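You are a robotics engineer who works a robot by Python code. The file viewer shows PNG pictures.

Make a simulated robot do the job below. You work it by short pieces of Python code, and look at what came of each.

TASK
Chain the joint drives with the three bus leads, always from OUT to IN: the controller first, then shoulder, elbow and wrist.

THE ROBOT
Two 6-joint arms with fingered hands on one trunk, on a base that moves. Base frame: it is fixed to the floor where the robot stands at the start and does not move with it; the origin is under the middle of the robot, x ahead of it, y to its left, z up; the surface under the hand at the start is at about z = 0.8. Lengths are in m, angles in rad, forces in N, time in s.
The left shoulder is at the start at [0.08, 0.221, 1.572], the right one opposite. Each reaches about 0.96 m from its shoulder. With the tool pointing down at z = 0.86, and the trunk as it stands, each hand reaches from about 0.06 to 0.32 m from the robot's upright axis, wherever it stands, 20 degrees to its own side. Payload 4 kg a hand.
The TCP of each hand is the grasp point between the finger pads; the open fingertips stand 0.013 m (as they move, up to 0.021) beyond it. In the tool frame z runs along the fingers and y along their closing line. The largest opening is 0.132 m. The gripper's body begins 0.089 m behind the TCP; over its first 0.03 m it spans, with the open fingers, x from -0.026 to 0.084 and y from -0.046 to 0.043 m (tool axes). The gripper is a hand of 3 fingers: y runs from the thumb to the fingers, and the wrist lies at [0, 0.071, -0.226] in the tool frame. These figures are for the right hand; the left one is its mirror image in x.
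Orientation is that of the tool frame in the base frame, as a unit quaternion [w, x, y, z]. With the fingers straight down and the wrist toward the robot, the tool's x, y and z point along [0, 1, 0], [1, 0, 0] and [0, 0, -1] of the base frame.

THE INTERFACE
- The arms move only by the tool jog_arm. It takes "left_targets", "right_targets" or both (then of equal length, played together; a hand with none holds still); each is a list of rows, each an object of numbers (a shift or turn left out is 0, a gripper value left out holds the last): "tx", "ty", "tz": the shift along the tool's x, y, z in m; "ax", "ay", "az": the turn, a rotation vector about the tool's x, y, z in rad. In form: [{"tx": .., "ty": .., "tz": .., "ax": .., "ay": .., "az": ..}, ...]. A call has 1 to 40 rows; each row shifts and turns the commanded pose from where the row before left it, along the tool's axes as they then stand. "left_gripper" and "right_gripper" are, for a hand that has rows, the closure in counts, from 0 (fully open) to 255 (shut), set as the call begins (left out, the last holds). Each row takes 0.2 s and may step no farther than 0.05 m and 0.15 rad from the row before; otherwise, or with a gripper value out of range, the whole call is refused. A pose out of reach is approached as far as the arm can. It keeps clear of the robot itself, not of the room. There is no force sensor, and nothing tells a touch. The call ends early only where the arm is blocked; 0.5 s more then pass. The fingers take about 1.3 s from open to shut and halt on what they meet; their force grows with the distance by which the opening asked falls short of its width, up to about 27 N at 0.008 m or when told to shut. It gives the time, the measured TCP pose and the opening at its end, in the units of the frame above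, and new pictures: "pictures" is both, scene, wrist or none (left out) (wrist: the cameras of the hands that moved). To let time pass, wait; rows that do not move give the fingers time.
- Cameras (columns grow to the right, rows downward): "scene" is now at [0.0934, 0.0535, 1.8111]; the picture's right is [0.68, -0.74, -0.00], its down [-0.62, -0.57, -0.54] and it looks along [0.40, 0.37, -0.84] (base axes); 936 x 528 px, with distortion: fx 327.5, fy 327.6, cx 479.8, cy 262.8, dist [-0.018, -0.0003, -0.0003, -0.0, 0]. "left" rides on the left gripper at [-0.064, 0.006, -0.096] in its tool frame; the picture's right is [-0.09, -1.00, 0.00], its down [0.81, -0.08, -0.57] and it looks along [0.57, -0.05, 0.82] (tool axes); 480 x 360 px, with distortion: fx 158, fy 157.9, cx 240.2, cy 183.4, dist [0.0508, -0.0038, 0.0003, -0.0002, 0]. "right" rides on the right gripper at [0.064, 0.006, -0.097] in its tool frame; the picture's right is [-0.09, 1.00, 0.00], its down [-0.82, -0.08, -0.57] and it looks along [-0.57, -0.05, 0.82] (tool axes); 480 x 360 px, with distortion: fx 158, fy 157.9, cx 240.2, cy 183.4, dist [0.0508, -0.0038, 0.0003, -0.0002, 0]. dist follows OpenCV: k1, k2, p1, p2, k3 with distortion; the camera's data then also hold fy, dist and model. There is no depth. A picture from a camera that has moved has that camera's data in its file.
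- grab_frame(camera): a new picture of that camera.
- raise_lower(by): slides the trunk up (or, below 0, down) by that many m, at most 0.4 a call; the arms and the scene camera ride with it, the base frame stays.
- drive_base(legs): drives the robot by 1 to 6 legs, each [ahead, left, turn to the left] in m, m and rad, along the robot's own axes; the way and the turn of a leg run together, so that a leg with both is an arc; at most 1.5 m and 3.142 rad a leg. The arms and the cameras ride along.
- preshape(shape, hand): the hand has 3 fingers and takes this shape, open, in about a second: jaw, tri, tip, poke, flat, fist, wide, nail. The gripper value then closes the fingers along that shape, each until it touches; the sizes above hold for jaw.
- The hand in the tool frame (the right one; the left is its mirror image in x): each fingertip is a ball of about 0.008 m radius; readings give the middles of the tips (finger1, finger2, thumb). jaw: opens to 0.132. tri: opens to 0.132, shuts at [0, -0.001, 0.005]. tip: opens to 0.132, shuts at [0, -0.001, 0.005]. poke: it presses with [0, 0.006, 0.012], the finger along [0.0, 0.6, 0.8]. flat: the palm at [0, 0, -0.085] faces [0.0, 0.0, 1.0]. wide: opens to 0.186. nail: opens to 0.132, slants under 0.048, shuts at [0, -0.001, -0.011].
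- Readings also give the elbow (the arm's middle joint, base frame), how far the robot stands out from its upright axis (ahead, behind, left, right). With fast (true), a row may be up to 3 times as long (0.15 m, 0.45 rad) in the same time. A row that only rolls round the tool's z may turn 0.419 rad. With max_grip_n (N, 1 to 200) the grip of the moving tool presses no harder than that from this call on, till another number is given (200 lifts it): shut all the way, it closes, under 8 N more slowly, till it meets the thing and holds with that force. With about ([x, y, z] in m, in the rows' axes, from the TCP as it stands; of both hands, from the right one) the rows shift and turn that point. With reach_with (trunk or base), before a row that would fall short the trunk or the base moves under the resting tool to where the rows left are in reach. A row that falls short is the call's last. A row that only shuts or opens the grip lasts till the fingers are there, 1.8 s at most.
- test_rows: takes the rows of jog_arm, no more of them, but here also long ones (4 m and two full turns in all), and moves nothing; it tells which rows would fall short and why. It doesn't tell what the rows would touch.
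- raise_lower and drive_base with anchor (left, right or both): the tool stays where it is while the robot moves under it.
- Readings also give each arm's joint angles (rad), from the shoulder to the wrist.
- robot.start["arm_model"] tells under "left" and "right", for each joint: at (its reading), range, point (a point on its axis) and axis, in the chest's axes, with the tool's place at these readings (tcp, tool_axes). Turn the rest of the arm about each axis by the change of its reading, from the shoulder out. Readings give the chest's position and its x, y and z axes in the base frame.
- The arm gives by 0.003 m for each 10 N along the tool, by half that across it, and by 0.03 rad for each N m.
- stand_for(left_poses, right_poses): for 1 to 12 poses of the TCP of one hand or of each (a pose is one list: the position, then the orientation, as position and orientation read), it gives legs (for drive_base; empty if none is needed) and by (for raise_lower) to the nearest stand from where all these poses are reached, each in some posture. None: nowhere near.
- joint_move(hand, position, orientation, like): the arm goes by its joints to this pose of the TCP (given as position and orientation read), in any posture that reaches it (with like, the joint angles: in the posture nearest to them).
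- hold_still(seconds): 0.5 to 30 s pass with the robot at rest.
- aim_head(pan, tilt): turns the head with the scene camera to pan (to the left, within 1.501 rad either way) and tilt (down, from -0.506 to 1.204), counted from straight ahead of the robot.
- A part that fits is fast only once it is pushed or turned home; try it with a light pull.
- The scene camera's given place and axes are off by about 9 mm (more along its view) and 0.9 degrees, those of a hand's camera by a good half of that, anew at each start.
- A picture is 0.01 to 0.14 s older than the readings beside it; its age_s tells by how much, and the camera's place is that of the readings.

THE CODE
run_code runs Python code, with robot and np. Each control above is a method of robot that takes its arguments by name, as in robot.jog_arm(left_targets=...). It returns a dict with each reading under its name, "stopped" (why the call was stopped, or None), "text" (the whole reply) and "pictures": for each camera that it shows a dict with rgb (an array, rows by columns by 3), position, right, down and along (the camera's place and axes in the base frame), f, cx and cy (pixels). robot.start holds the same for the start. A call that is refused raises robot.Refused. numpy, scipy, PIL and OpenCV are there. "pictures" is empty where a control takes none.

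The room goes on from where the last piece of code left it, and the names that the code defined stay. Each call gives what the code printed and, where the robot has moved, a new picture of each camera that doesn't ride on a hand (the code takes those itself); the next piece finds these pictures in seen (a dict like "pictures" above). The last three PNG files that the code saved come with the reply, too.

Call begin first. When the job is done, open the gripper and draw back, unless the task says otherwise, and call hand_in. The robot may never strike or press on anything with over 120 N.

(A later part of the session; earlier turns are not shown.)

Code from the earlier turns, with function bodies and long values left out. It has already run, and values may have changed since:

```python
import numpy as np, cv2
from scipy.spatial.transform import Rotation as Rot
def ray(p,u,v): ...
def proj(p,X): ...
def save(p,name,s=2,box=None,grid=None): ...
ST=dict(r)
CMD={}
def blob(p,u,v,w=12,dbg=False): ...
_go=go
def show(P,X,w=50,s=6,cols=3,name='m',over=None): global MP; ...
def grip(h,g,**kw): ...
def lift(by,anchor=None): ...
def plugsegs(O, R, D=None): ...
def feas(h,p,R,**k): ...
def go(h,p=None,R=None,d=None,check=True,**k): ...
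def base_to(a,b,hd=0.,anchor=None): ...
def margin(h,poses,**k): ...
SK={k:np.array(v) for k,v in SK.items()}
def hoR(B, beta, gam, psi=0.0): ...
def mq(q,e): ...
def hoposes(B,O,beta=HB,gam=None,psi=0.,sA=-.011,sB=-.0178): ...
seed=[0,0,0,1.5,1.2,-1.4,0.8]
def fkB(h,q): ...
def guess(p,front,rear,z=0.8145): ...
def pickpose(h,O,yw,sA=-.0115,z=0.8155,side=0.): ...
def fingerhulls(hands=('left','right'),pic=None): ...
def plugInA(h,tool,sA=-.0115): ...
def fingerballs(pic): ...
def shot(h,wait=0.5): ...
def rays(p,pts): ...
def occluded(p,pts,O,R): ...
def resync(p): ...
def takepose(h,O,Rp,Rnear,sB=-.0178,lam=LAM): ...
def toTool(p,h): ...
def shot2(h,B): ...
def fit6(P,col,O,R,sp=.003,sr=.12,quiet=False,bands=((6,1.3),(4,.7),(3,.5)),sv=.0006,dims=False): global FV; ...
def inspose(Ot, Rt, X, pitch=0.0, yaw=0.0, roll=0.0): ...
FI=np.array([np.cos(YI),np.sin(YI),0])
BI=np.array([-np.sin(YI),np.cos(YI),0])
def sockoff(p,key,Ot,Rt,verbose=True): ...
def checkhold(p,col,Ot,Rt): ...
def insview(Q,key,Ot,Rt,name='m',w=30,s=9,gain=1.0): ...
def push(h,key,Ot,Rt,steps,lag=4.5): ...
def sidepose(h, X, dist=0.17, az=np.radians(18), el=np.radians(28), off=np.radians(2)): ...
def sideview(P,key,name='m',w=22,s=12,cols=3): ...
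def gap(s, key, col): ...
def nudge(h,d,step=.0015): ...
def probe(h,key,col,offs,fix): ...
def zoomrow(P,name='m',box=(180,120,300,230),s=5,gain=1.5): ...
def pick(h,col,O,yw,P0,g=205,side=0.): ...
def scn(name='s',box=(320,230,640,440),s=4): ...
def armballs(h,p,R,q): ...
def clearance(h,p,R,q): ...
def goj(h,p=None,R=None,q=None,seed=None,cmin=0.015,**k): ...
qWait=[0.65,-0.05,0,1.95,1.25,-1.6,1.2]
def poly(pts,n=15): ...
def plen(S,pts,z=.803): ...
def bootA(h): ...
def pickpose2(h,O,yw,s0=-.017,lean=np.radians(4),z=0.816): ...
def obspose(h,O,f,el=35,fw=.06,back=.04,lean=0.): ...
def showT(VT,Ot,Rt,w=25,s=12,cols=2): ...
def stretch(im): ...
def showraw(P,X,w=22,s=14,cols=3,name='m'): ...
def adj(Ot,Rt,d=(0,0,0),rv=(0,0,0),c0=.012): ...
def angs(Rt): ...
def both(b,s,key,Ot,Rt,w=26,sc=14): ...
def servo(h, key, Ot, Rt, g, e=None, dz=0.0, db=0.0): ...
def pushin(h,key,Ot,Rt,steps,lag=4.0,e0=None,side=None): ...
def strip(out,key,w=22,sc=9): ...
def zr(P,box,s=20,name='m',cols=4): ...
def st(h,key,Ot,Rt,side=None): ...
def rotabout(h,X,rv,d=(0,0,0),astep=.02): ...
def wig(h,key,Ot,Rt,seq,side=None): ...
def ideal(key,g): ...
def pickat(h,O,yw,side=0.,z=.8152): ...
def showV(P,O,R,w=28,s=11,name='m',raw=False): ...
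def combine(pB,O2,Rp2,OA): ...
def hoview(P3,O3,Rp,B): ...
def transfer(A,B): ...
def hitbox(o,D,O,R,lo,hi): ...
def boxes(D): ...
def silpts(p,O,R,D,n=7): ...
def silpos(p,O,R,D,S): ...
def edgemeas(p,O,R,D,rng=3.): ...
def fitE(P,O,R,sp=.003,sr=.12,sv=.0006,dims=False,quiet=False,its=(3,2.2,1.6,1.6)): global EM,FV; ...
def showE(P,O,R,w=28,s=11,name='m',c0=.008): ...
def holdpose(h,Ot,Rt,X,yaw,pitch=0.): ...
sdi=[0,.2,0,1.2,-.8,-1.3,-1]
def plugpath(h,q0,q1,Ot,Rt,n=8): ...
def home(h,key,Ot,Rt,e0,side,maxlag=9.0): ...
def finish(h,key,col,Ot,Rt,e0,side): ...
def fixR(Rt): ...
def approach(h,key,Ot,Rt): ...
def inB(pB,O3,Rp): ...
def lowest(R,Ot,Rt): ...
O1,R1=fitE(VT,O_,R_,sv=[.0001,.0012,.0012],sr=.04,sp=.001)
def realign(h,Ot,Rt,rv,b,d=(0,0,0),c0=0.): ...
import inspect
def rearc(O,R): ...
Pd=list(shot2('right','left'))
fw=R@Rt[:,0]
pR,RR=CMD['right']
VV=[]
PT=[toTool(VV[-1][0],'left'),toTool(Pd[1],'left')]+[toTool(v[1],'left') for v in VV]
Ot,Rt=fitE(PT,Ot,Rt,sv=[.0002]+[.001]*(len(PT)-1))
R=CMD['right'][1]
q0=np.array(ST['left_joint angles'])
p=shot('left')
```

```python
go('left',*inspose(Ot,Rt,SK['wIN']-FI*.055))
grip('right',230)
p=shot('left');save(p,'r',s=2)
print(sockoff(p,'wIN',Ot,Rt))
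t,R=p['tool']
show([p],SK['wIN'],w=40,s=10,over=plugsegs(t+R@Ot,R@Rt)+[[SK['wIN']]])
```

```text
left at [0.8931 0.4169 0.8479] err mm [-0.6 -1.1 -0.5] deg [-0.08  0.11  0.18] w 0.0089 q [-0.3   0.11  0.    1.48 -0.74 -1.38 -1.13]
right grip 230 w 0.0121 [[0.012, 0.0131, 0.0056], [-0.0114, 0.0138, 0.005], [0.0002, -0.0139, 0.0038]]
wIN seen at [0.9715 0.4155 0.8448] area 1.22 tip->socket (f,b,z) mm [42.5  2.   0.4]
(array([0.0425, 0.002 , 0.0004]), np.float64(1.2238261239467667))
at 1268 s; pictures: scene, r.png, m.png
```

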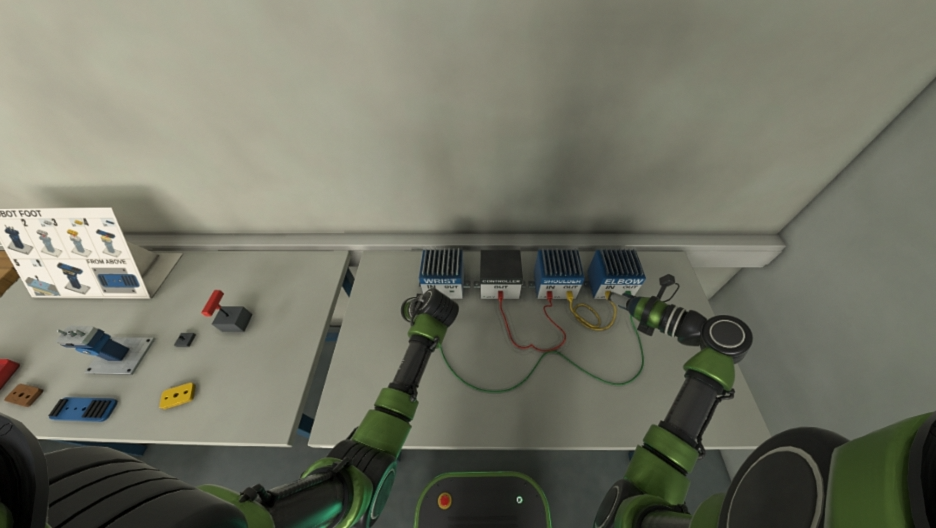

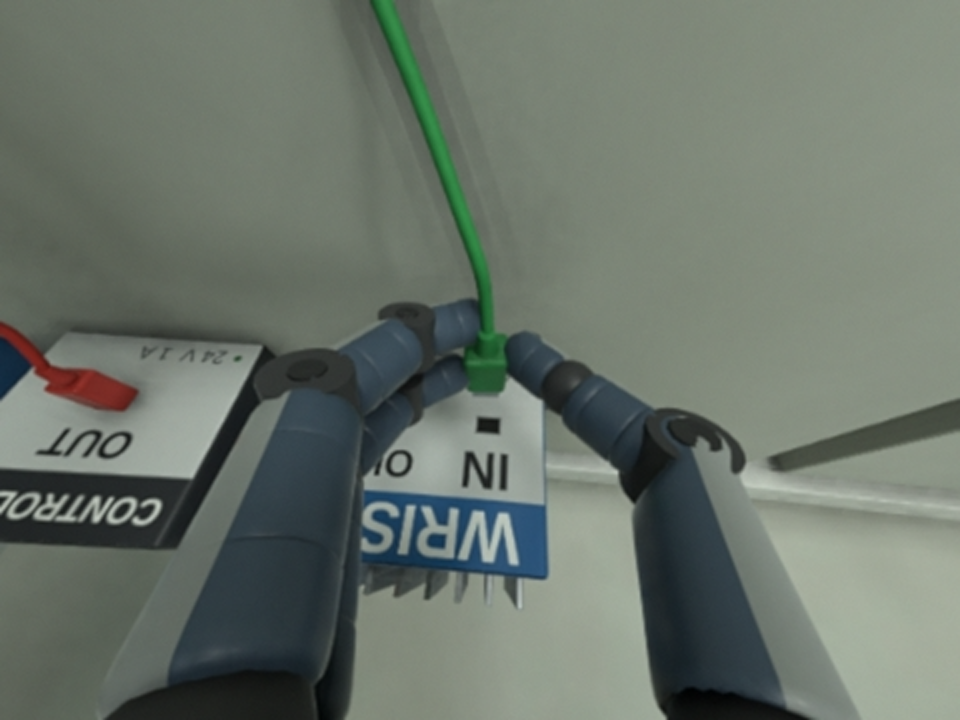

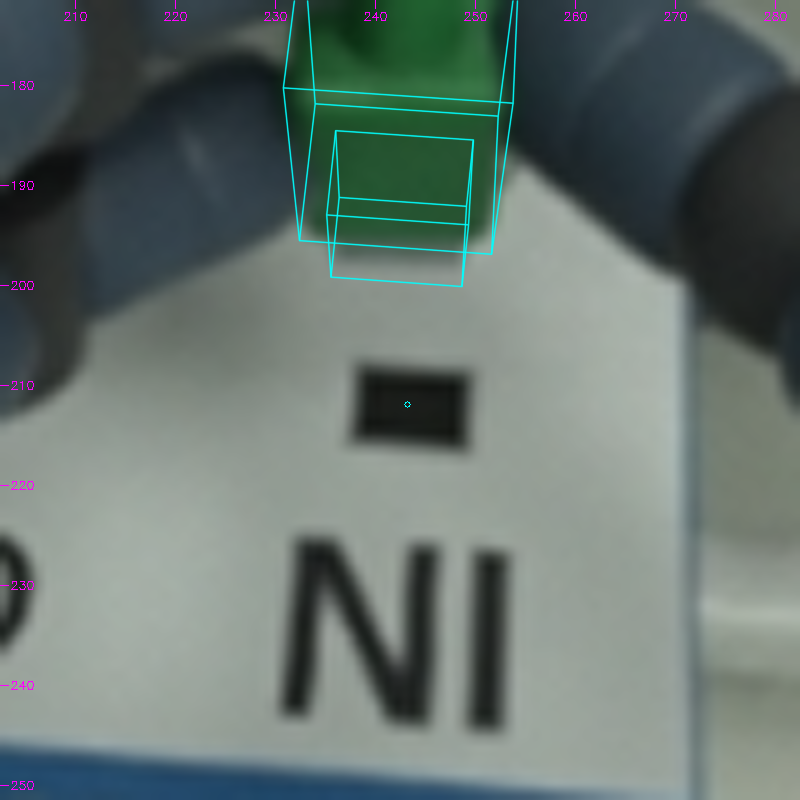

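```python
b,s=approach('left','wIN',Ot,Rt)
```

```text
wIN seen at [0.9715 0.4155 0.8448] area 1.22 tip->socket (f,b,z) mm [42.5  2.   0.4]
True [-0.1   0.26  0.    0.92  1.92 -1.38  0.99] [0.022 0.016 0.07  0.225]
 clearance (arm,boxes,top,wall) [0.058 0.053 0.12  0.235] start [0.291 0.126 0.201 0.313]
right at [0.8682 0.2593 0.9527] err [ 0.4  1.8 -1.4] [ 0.11  0.1  -0.09] w 0.0132 q [ 0.04  0.14  0.    1.24  1.85 -1.44  1.23]
wIN seen at [0.9715 0.4157 0.8443] area 1.35 tip->socket (f,b,z) mm [21.8 -0.7 -0.1]
[0.023 0.016 0.07  0.225]
right at [0.8778 0.3177 0.9041] err mm [-0.   0.2 -0. ] deg [ 0.13  0.15 -0.19] w 0.0132 q [-0.1   0.24  0.    0.95  1.92 -1.38  1.  ]
wIN seen at [0.9715 0.4155 0.8445] area 1.33 tip->socket (f,b,z) mm [12.9  1.   0.3]
at 1277 s; pictures: scene, raw.png, m.png, r.png
```

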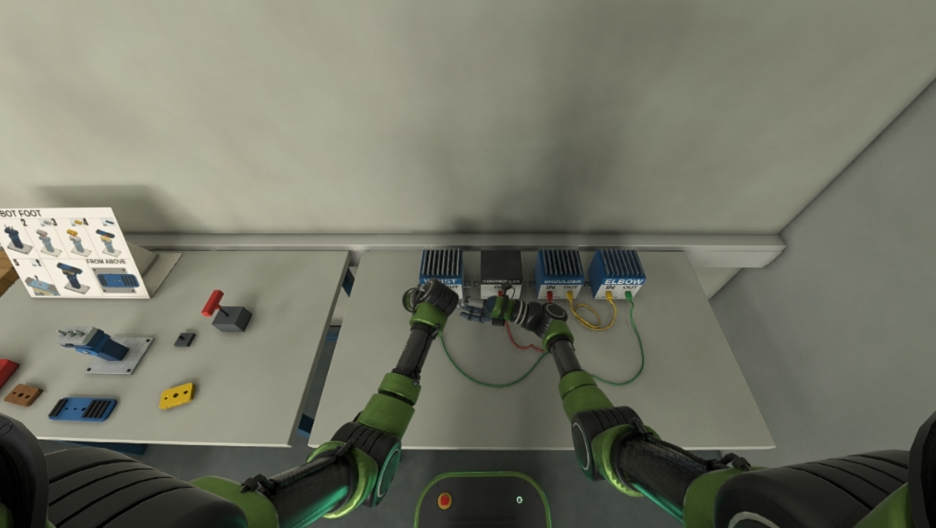

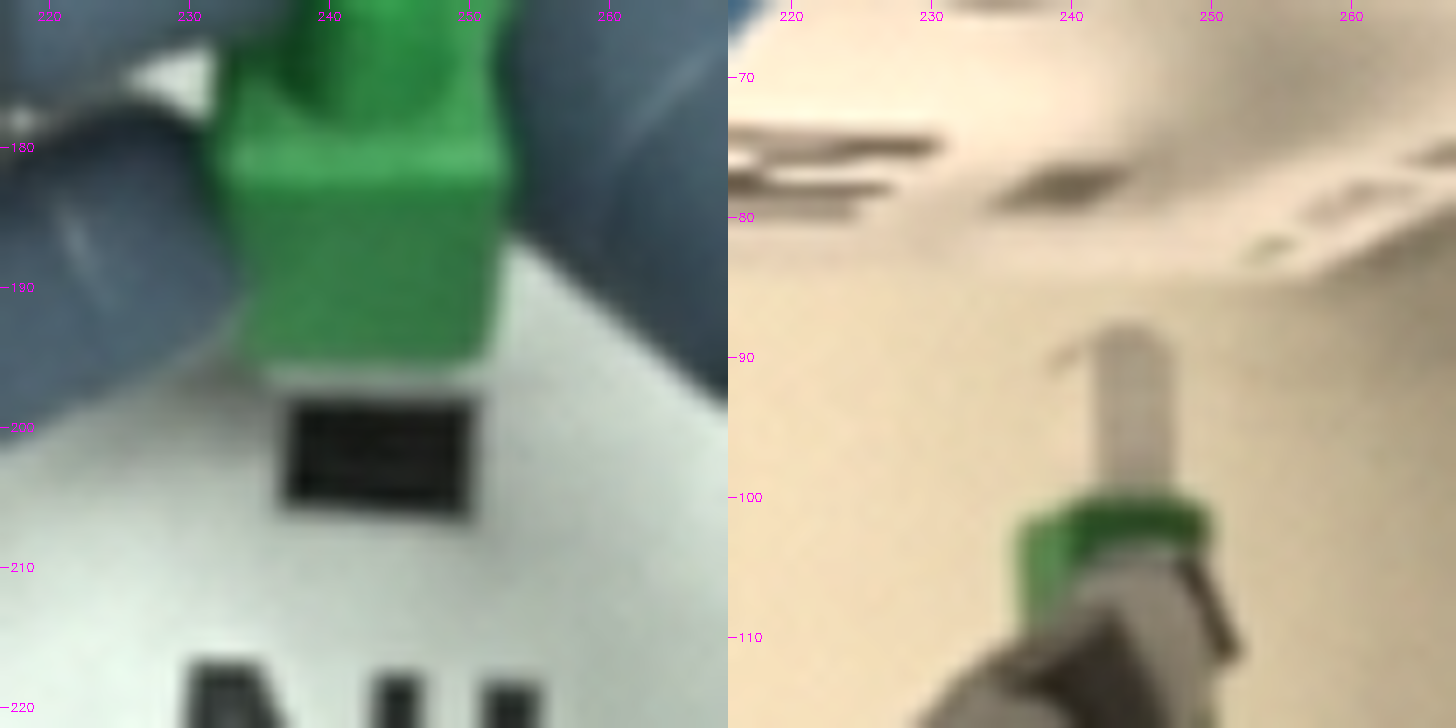

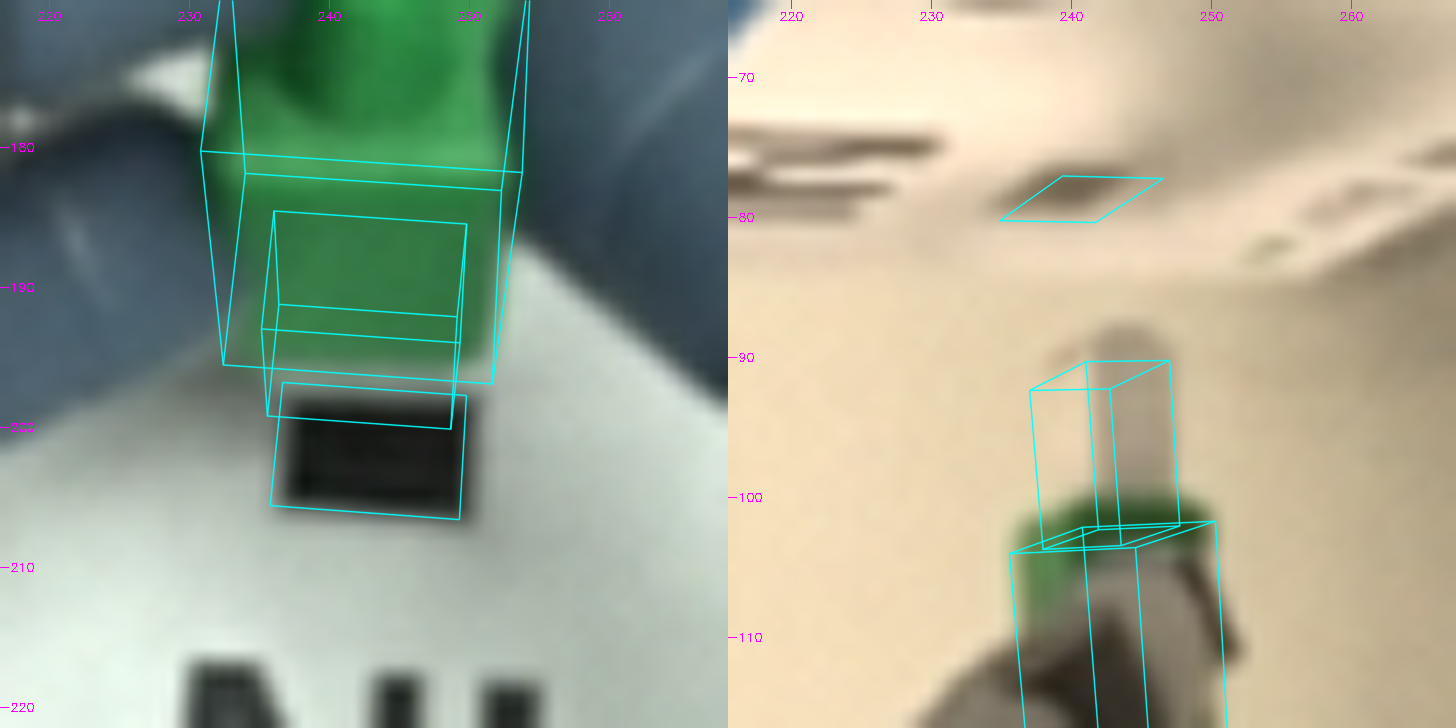

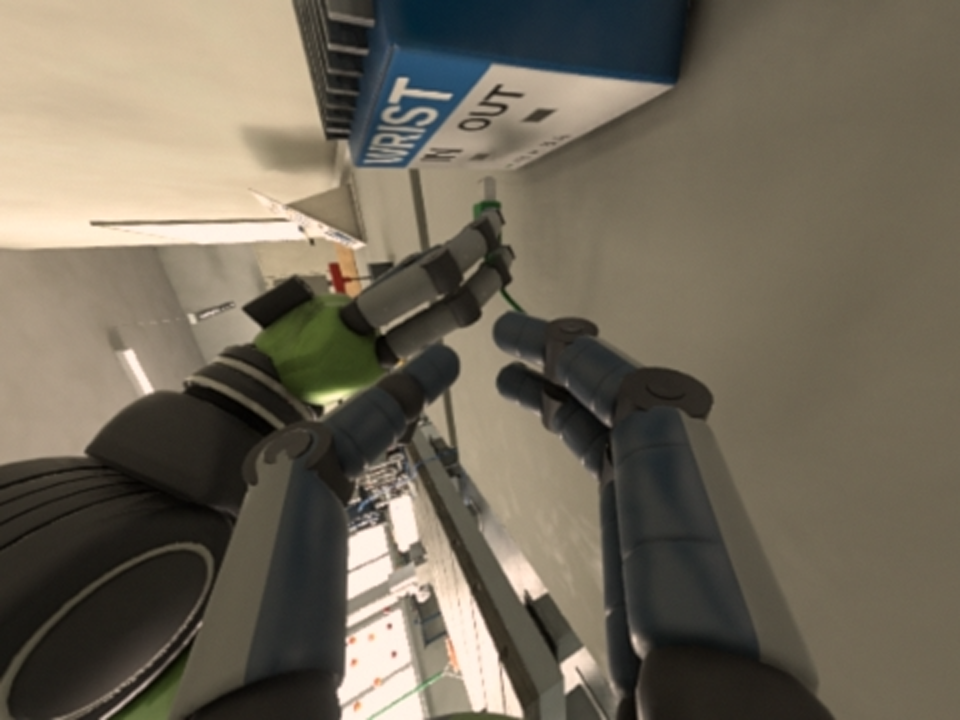

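```python
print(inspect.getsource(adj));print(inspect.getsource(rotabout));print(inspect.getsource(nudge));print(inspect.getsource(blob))
def anchor(p,X,w=13):
    u,v=proj(p,X)[0];bl=blob(p,u,v,w=w);o,d=ray(p,bl[0],bl[1]);d=d/np.linalg.norm(d);Y=o+d*((X-o)@d)
    print('shift',((X-Y)*1000).round(1),bl,(u,v));return dict(p,position=p['position']+X-Y)
Xs=np.array([.9715,.4156,.8445])
sA=anchor(s,Xs,w=7)
PT2=[toTool(b,'left'),toTool(sA,'left')]
O1,R1=fitE(PT2,Ot+np.array([.0012,0,.0018]),Rt,sv=[.0001,.0002]);print(O1,angs(R1))
showE(PT2,O1,R1,w=24,s=15,c0=.004)
```

```text
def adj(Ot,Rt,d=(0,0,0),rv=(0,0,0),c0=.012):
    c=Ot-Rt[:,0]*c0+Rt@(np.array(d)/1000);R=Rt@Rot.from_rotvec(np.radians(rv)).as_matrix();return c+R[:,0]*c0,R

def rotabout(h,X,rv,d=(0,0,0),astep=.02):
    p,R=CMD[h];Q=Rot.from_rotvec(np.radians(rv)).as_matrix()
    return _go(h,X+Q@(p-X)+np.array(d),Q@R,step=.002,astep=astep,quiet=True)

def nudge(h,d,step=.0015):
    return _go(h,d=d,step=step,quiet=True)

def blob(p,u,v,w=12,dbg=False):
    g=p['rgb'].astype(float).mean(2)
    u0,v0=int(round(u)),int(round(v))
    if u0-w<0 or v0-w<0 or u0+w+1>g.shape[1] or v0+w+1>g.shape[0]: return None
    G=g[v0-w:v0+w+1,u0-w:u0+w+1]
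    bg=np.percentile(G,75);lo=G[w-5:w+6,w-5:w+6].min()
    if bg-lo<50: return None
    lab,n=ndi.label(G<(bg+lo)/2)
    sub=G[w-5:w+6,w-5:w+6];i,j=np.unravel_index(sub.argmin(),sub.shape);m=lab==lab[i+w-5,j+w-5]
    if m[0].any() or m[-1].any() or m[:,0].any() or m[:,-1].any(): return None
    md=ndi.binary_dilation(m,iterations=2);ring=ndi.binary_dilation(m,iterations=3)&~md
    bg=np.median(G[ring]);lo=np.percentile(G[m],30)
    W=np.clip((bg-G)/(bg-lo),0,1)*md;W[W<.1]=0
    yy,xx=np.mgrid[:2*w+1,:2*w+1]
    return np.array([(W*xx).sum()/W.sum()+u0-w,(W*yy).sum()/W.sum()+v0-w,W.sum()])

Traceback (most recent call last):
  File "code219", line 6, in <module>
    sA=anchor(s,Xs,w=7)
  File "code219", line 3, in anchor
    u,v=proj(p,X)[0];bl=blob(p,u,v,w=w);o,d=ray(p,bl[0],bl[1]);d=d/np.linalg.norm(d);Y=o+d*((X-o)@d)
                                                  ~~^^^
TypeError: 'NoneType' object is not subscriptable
at 1277 s; pictures: none, as the robot has not moved
```

```python
def anchor(p,X,uv):
    o,d=ray(p,*uv);d=d/np.linalg.norm(d);Y=o+d*((X-o)@d)
    print('shift',((X-Y)*1000).round(1),proj(p,X)[0]);return dict(p,position=p['position']+X-Y)
G=s['rgb'].astype(float).mean(2);np.set_printoptions(linewidth=200)
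print(np.arange(231,249));print(G[73:83,231:249].round().astype(int))
sub=G[75:82,232:247];bg=np.linspace(G[74,232:247],G[82,232:247],9)[1:-1];W=np.clip(1-sub/bg-.04,0,1);yy,xx=np.mgrid[75:82,232:247]
uv=((W*xx).sum()/W.sum(),(W*yy).sum()/W.sum());print(uv)
sA=anchor(s,Xs,uv)
PT2=[toTool(b,'left'),toTool(sA,'left')]
O1,R1=fitE(PT2,Ot+np.array([.0012,0,.0018]),Rt,sv=[.0001,.0002]);print(O1,angs(R1))
showE(PT2,O1,R1,w=24,s=15,c0=.004)
```

```text
[231 232 233 234 235 236 237 238 239 240 241 242 243 244 245 246 247 248]
[[161 162 161 160 160 158 158 156 154 153 151 145 139 131 126 121 118 115]
 [146 158 158 158 158 157 156 154 152 149 144 141 135 127 120 114 111 111]
 [130 152 154 154 152 153 152 148 146 141 137 134 129 120 113 109 106 108]
 [148 151 150 149 148 147 142 131 121 117 115 113 109 107 103 103 103 108]
 [148 143 141 140 139 134 114  93  82  77  77  77  81  92 103 105 105 109]
 [138 135 134 131 121 104  85  75  68  66  67  77  91 105 110 108 109 114]
 [132 130 128 117 102  91  88  86  82  81  87 103 115 117 116 114 120 128]
 [131 130 128 122 119 117 117 117 115 116 119 126 127 127 127 128 131 137]
 [132 132 135 136 138 137 137 135 135 135 137 139 139 140 140 139 140 141]
 [134 136 138 140 142 141 142 143 141 141 143 144 143 144 143 143 142 142]]
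(np.float64(239.79511294604853), np.float64(78.01659996788499))
shift [-0.9 -0.1 -0.7] [240.4069  78.9513]
fitE d [-0.5  0.1 -0.7] rot [-2.5 -3.1  0.6] sd [0.3 0.2 0.3] [2.  0.8 0.6] views [[-0.0, -0.0, 0.0, -0.1], [0.0, 0.0, -0.0, -0.1]] n [26, 41] rms 0.47 
[ 0.0197 -0.0003  0.0149] lean 28.5 yaw -5.2 roll 1.9
at 1277 s; pictures: m.png
```

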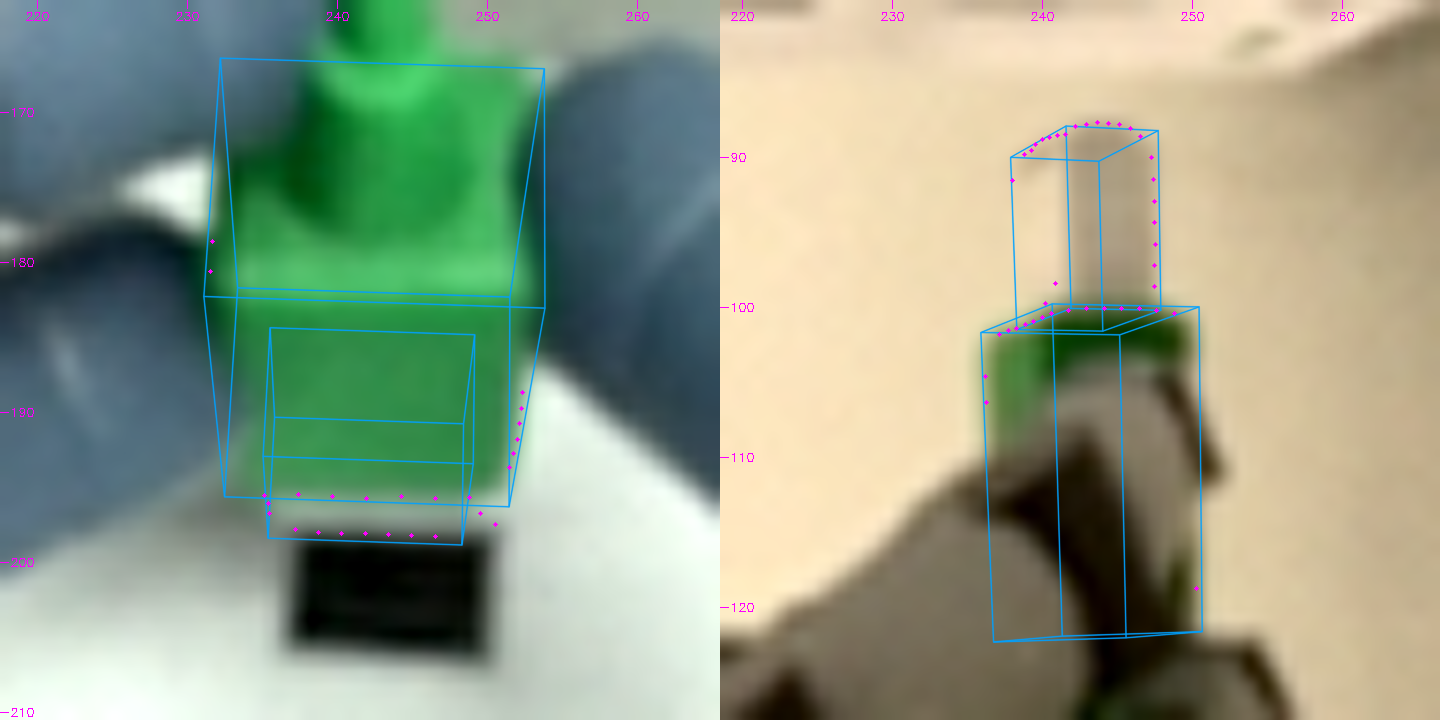

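```python
Ot,Rt=adj(O1,R1,rv=(-.5,.4,0),c0=0.);print(Ot,angs(Rt))
SK['wIN']=Xs.copy()
def aimto(h,key,Ot,Rt,g,db=0.,dz=0.):
    p=shot(h,0.5);t,R=p['tool'];pd,Rd=inspose(Ot,Rt,SK[key]-FI*g+BI*db+[0,0,dz]);pc,Rc=CMD[h]
    _go(h,pc+(pd-t),Rd@R.T@Rc,step=.003,astep=.02,quiet=True);return st(h,key,Ot,Rt)
aimto('left','wIN',Ot,Rt,.022);aimto('left','wIN',Ot,Rt,.0185)
b,s=shot2('right','left');sA=anchor(s,Xs,uv)
t,R=b['tool'];print('angle err',np.degrees(Rot.from_matrix(inspose(Ot,Rt,Xs)[1]@R.T).as_rotvec()).round(2))
both(b,sA,'wIN',Ot,Rt)
```

```text
[ 0.0197 -0.0003  0.0149] lean 28.1 yaw -5.1 roll 1.4
front at (f,b,z) [-20.6   0.9   0.5] lag [ 1.6 -1.  -0. ] tips y [  8.3  14.2 -11.6]
front at (f,b,z) [-17.9   0.1  -0.7] lag [ 2.3 -0.9 -0.7] tips y [  8.3  14.2 -11.6]
shift [-0.9 -0.1 -0.7] [240.4021  78.9323]
angle err [-0.25  0.02 -0.02]
at 1281 s; pictures: scene, raw.png, m.png
```

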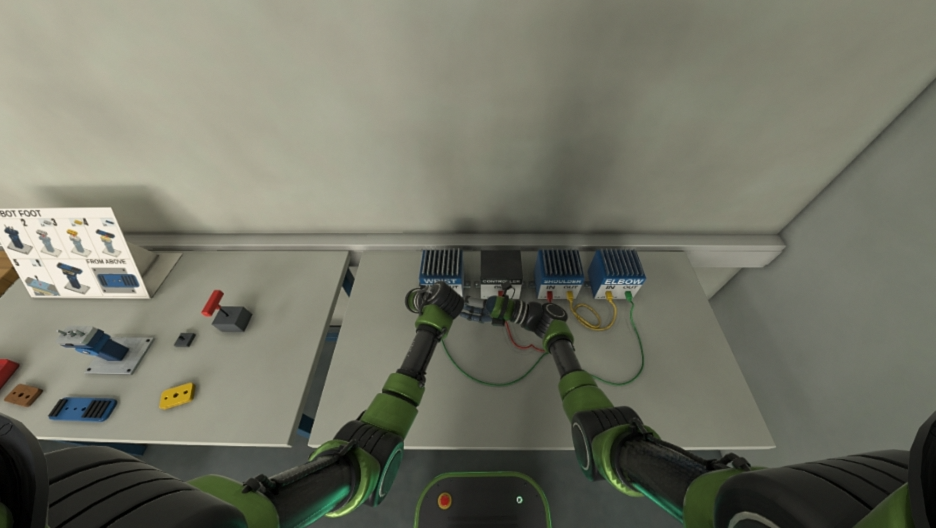

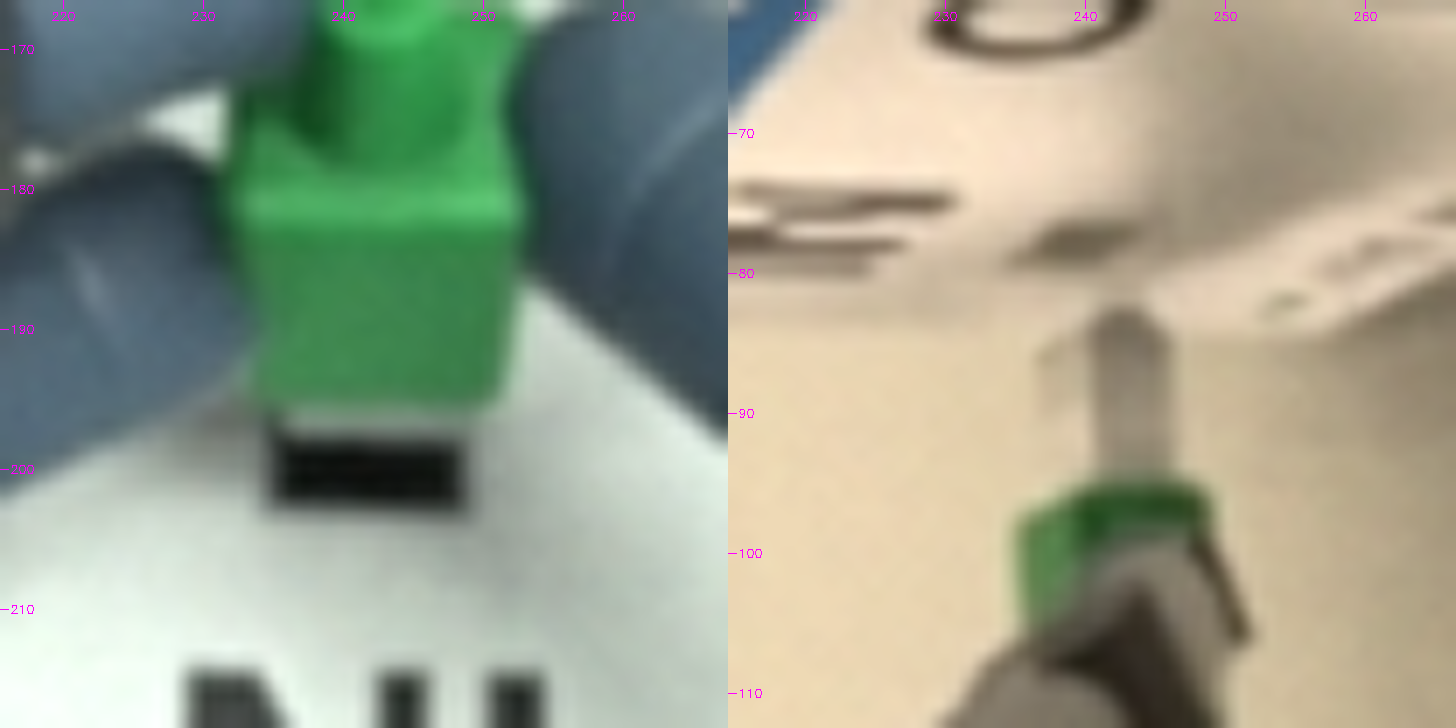

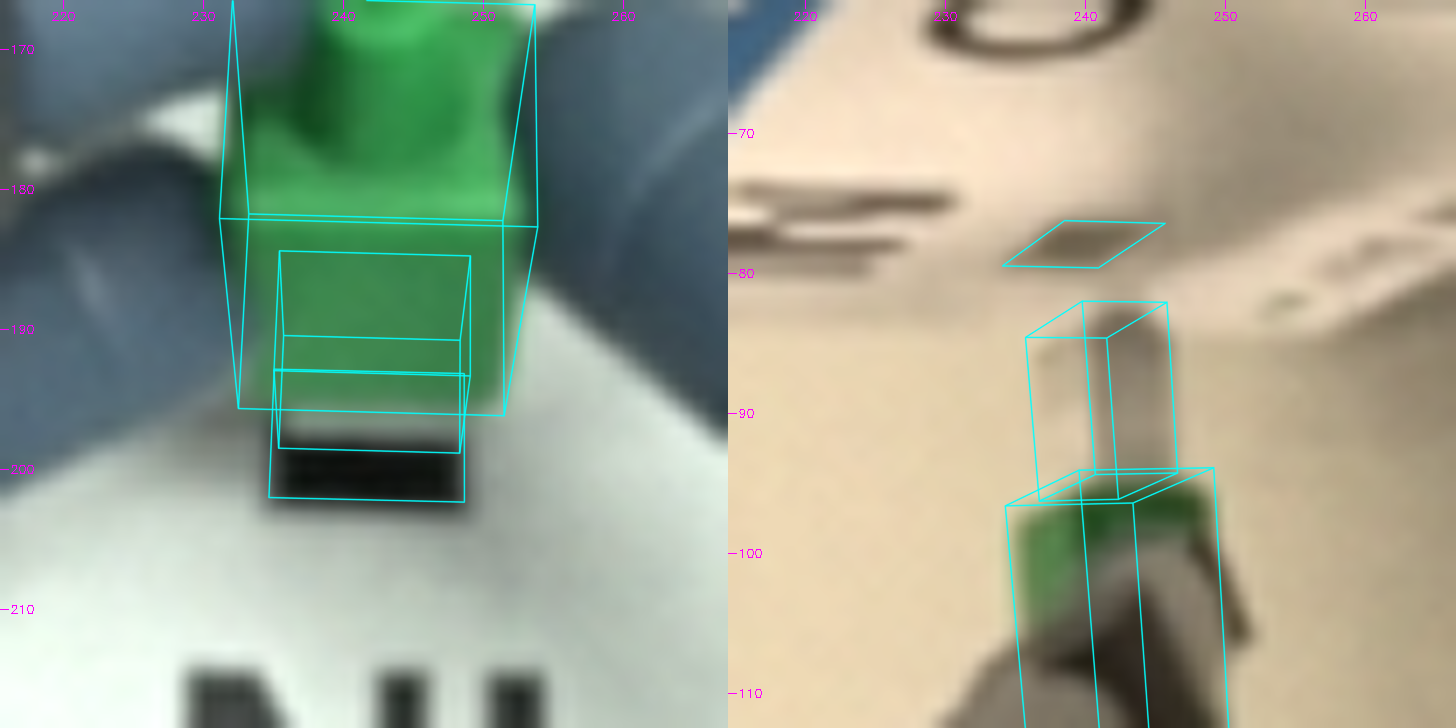

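```python
nudge('left',np.array([0,0,.0009])-BI*.0003+FI*.002)
p,_=st('left','wIN',Ot,Rt);e0=p['tool'][0]-CMD['left'][0]
out,_=pushin('left','wIN',Ot,Rt,[2.5,2,2.5,2,2,2,2],side=s,lag=3.6,e0=e0)
st('left','wIN',Ot,Rt)
zr([o[1] for o in out],(225,68,260,103),s=11,name='m',cols=4)
zr([o[0] for o in out],(225,175,260,210),s=11,name='r',cols=4)
```

```text
front at (f,b,z) [-17.5   0.3  -0.3] lag [ 0.7 -0.4 -1.2] tips y [  8.3  14.2 -11.6]
cmd gap 15.0 meas gap 14.3 lag [0.6 0.1 0.1] deg [ 0.2 -0.1 -0. ] tips y [  8.3  14.2 -11.6]
cmd gap 13.0 meas gap 12.1 lag [ 0.8 -0.9  0.4] deg [0.1 0.1 0.1] tips y [  8.3  14.2 -11.6]
cmd gap 10.5 meas gap 10.3 lag [ 0.2 -0.5  0.8] deg [0.1 0.1 0.1] tips y [  8.3  14.2 -11.6]
cmd gap 8.5 meas gap 8.9 lag [-0.4 -1.1  0.6] deg [0.1 0.1 0.1] tips y [  8.3  14.2 -11.6]
cmd gap 6.5 meas gap 6.0 lag [ 0.4 -0.9 -0.6] deg [0.2 0.  0.1] tips y [  8.3  14.2 -10.9]
cmd gap 4.5 meas gap 4.8 lag [-0.3  0.2  0.8] deg [0.2 0.  0.1] tips y [  8.3  14.2 -10.9]
cmd gap 2.5 meas gap 4.5 lag [-2. -1.  0.] deg [ 0.3  0.  -0. ] tips y [  8.3  14.2 -10.9]
front at (f,b,z) [-4.3  0.  -1.2] lag [-1.2 -0.6 -2.1] tips y [  8.3  14.2 -10.9]
at 1292 s; pictures: scene, m.png, r.png
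```

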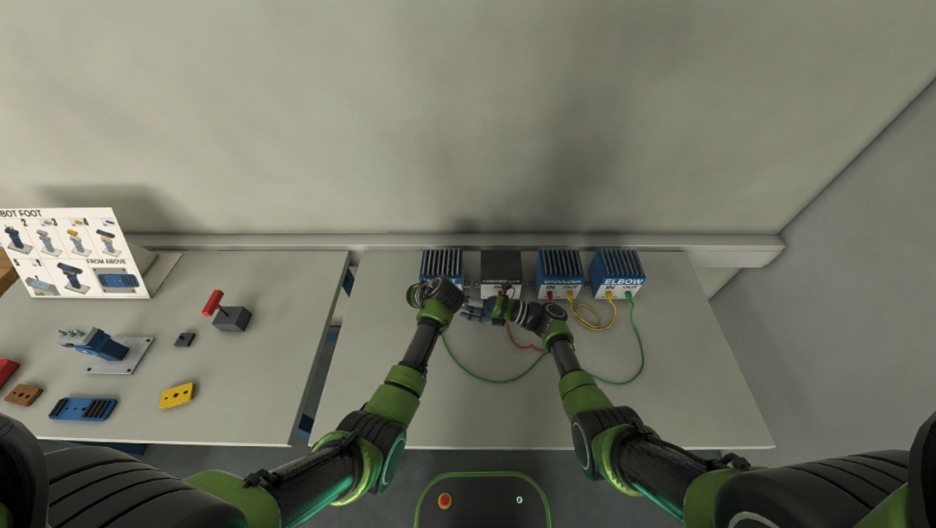

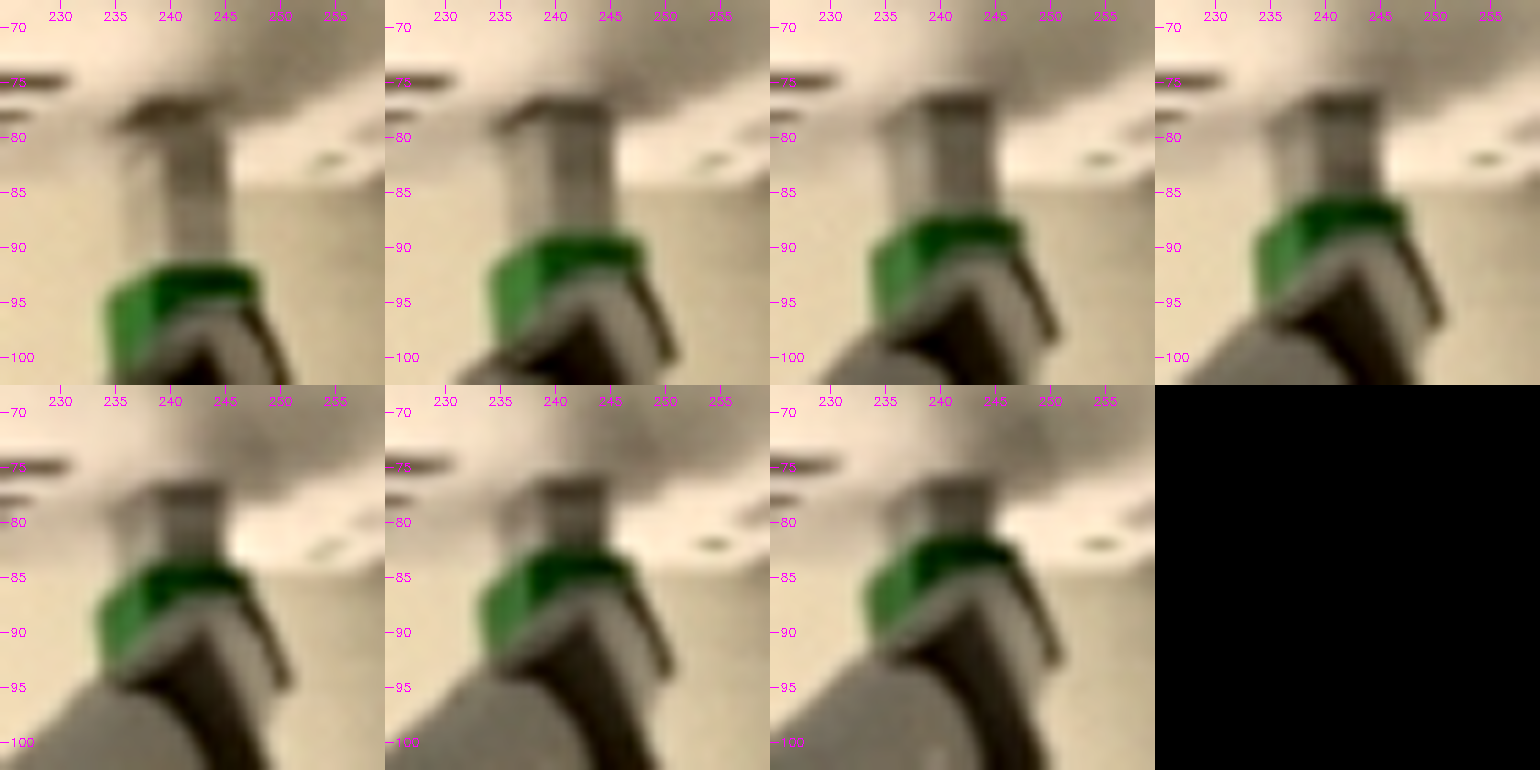

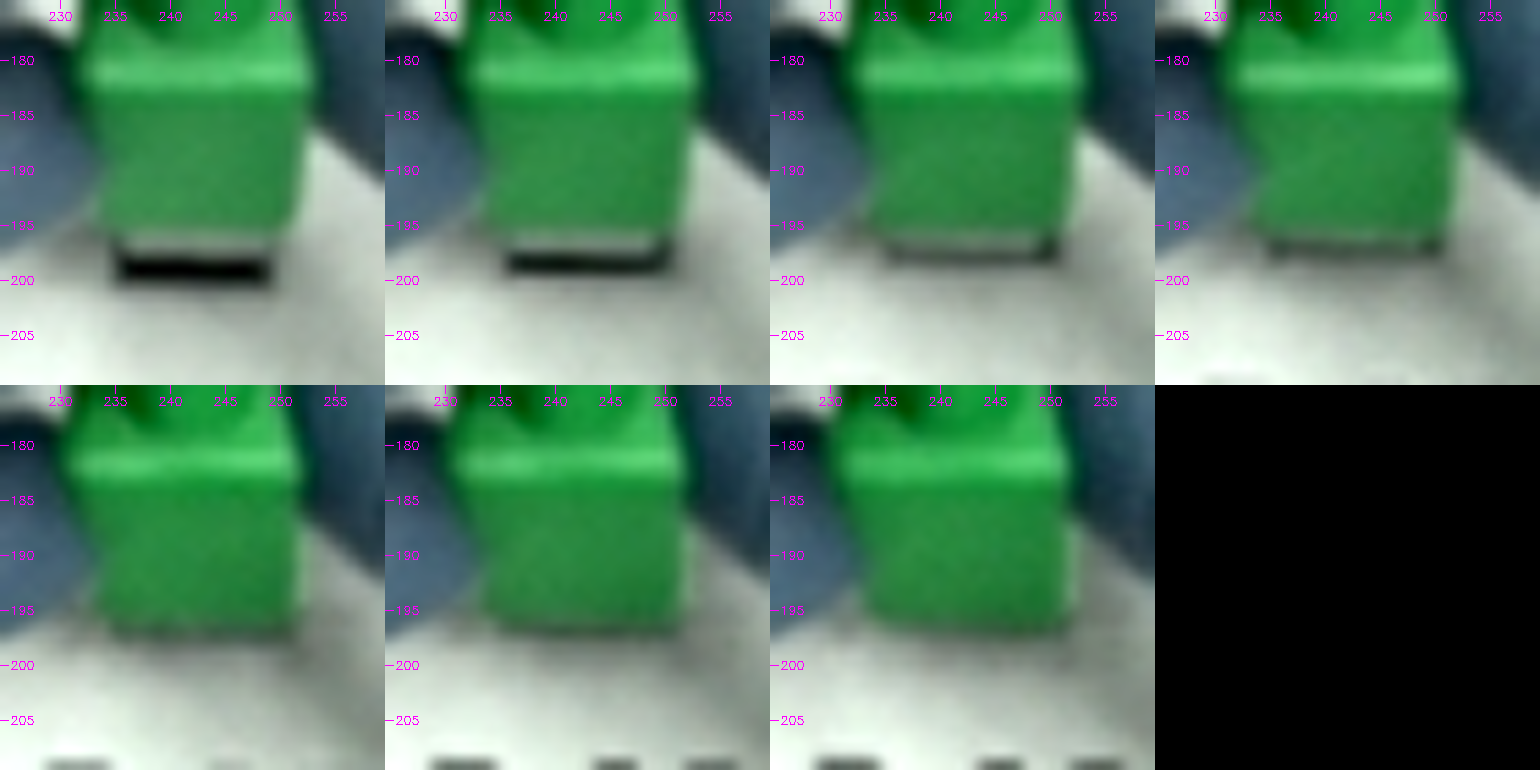

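```python
out=home('left','wIN',Ot,Rt,e0,s)
zr([o[1] for o in out],(225,68,260,103),s=11,name='m',cols=4)
zr([o[0] for o in out],(225,175,260,210),s=11,name='r',cols=4)
```

```text
cmd gap 1.0 meas gap 4.2 lag [-3.2 -0.2  0.4] deg [ 0.3  0.  -0. ] tips y [  8.3  14.2 -11.3]
cmd gap -0.5 meas gap 3.9 lag [-4.4 -0.3  0.4] deg [0.2 0.  0.1] tips y [  8.3  14.2 -11.3]
cmd gap -2.0 meas gap 2.2 lag [-4.2 -0.5  0.4] deg [0.3 0.1 0.1] tips y [  8.3  14.2 -11.3]
cmd gap -3.5 meas gap 2.2 lag [-5.7 -0.1  0.3] deg [ 0.3  0.2 -0. ] tips y [ 8.3 14.2 -9.9]
cmd gap -5.0 meas gap 2.4 lag [-7.4 -0.8  0.1] deg [ 0.2  0.3 -0.1] tips y [ 8.3 14.2 -9.9]
cmd gap -6.5 meas gap -0.0 lag [-6.5  0.5  0.2] deg [ 0.2  0.3 -0.1] tips y [ 8.3 14.7 -9.9]
at 1298 s; pictures: scene, m.png, r.png
```

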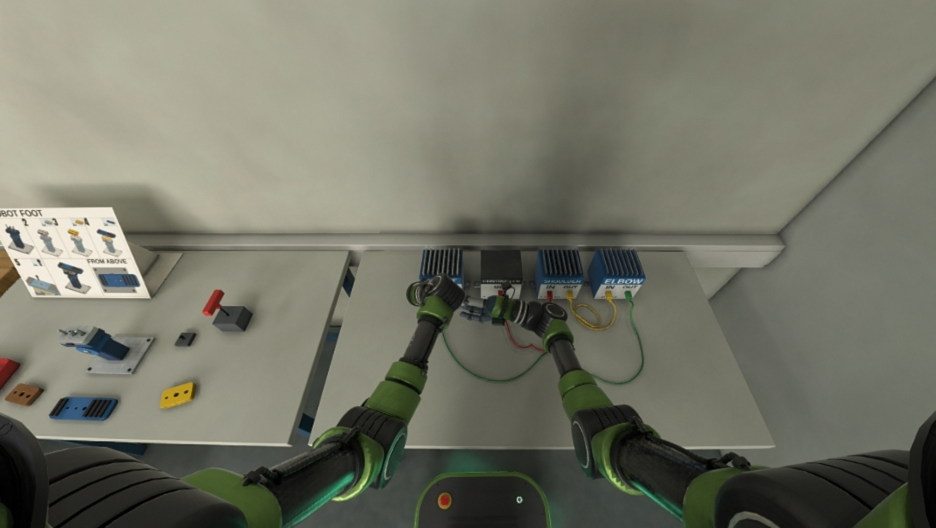

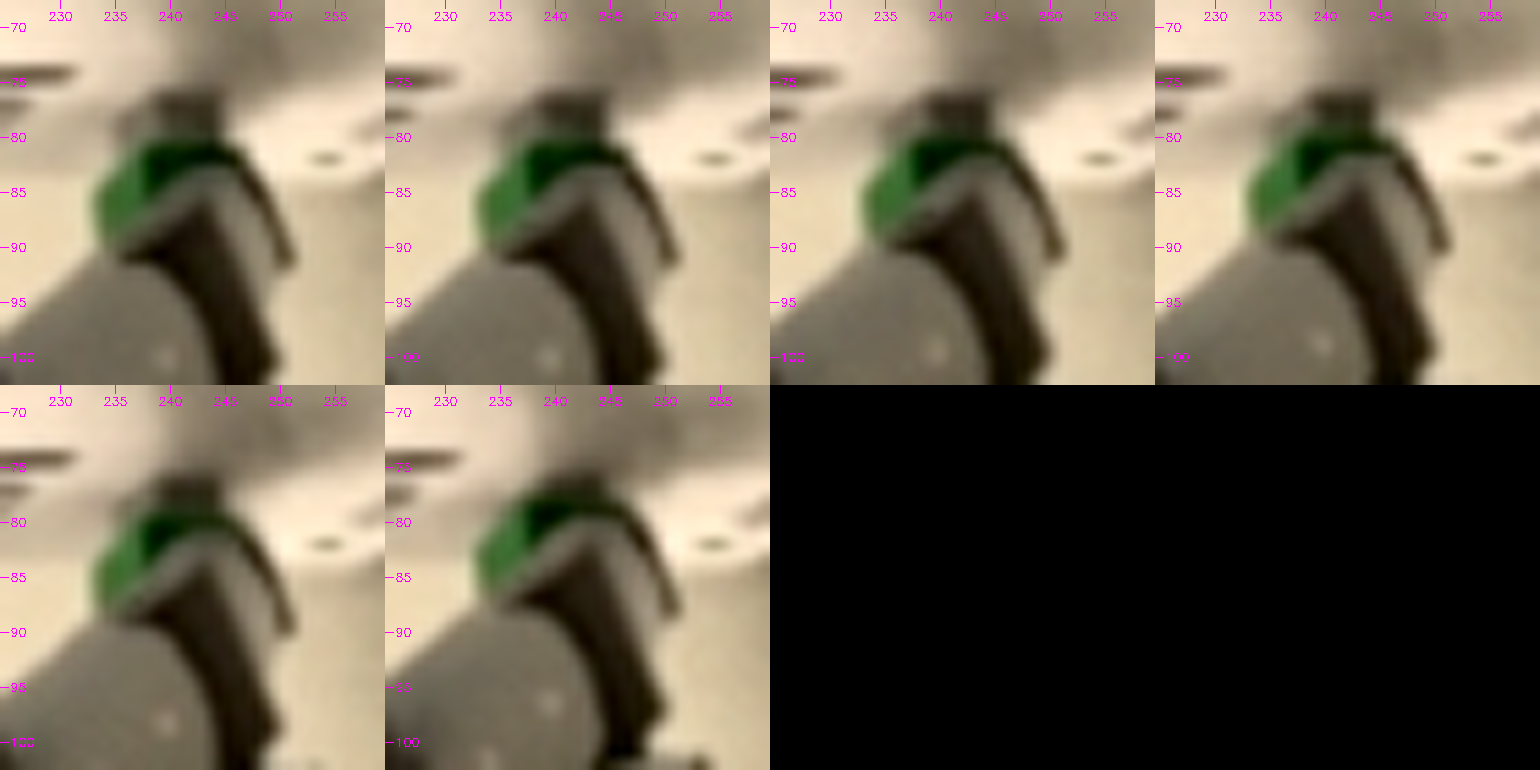

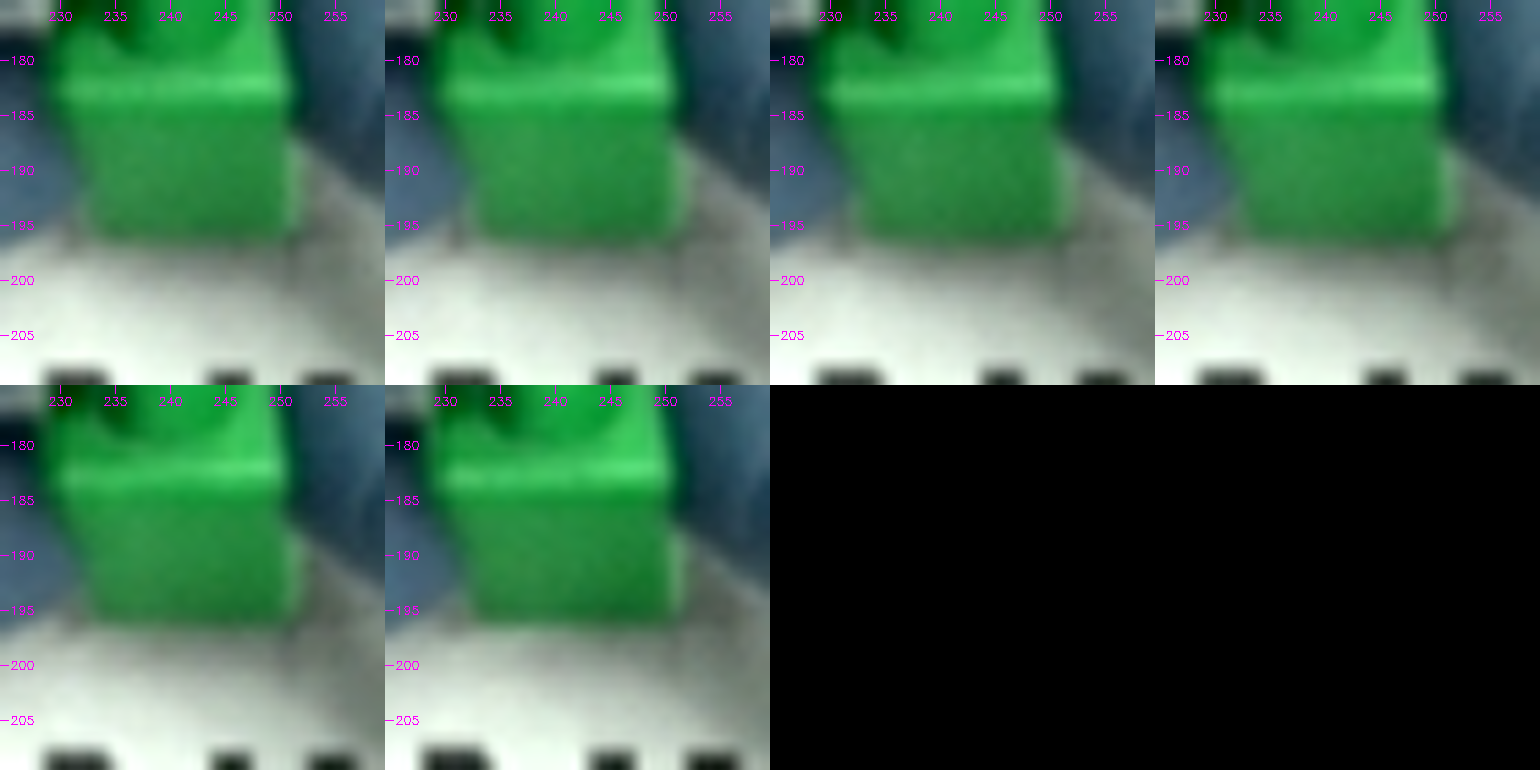

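```python
out=wig('left','wIN',Ot,Rt,[('y',-2),('y',-1.5)],s)
o2,_=pushin('left','wIN',Ot,Rt,[1.5,1.0],side=s,lag=7.5,e0=e0);out+=o2
zr([o[1] for o in out],(225,68,260,103),s=11,name='m',cols=4)
zr([o[0] for o in out],(225,175,260,210),s=11,name='r',cols=4)
```

```text
y -2 front at (f,b,z) [ 1.9  0.4 -0.2] lag [-3.9  0.1 -1. ] tips y [ 8.3 14.7 -9.9]
y -1.5 front at (f,b,z) [2.1 0.2 0.6] lag [-3.8 -0.  -0.2] tips y [ 8.3 15.  -9.9]
cmd gap -8.0 meas gap -1.8 lag [-6.1  1.   0.6] deg [ 0.   0.1 -0. ] tips y [ 8.3 14.4 -9.9]
cmd gap -9.0 meas gap -1.7 lag [-7.3  0.3 -0.7] deg [-0.1  0.4 -0.1] tips y [ 8.3 14.4 -9.9]
at 1303 s; pictures: scene, m.png, r.png
```

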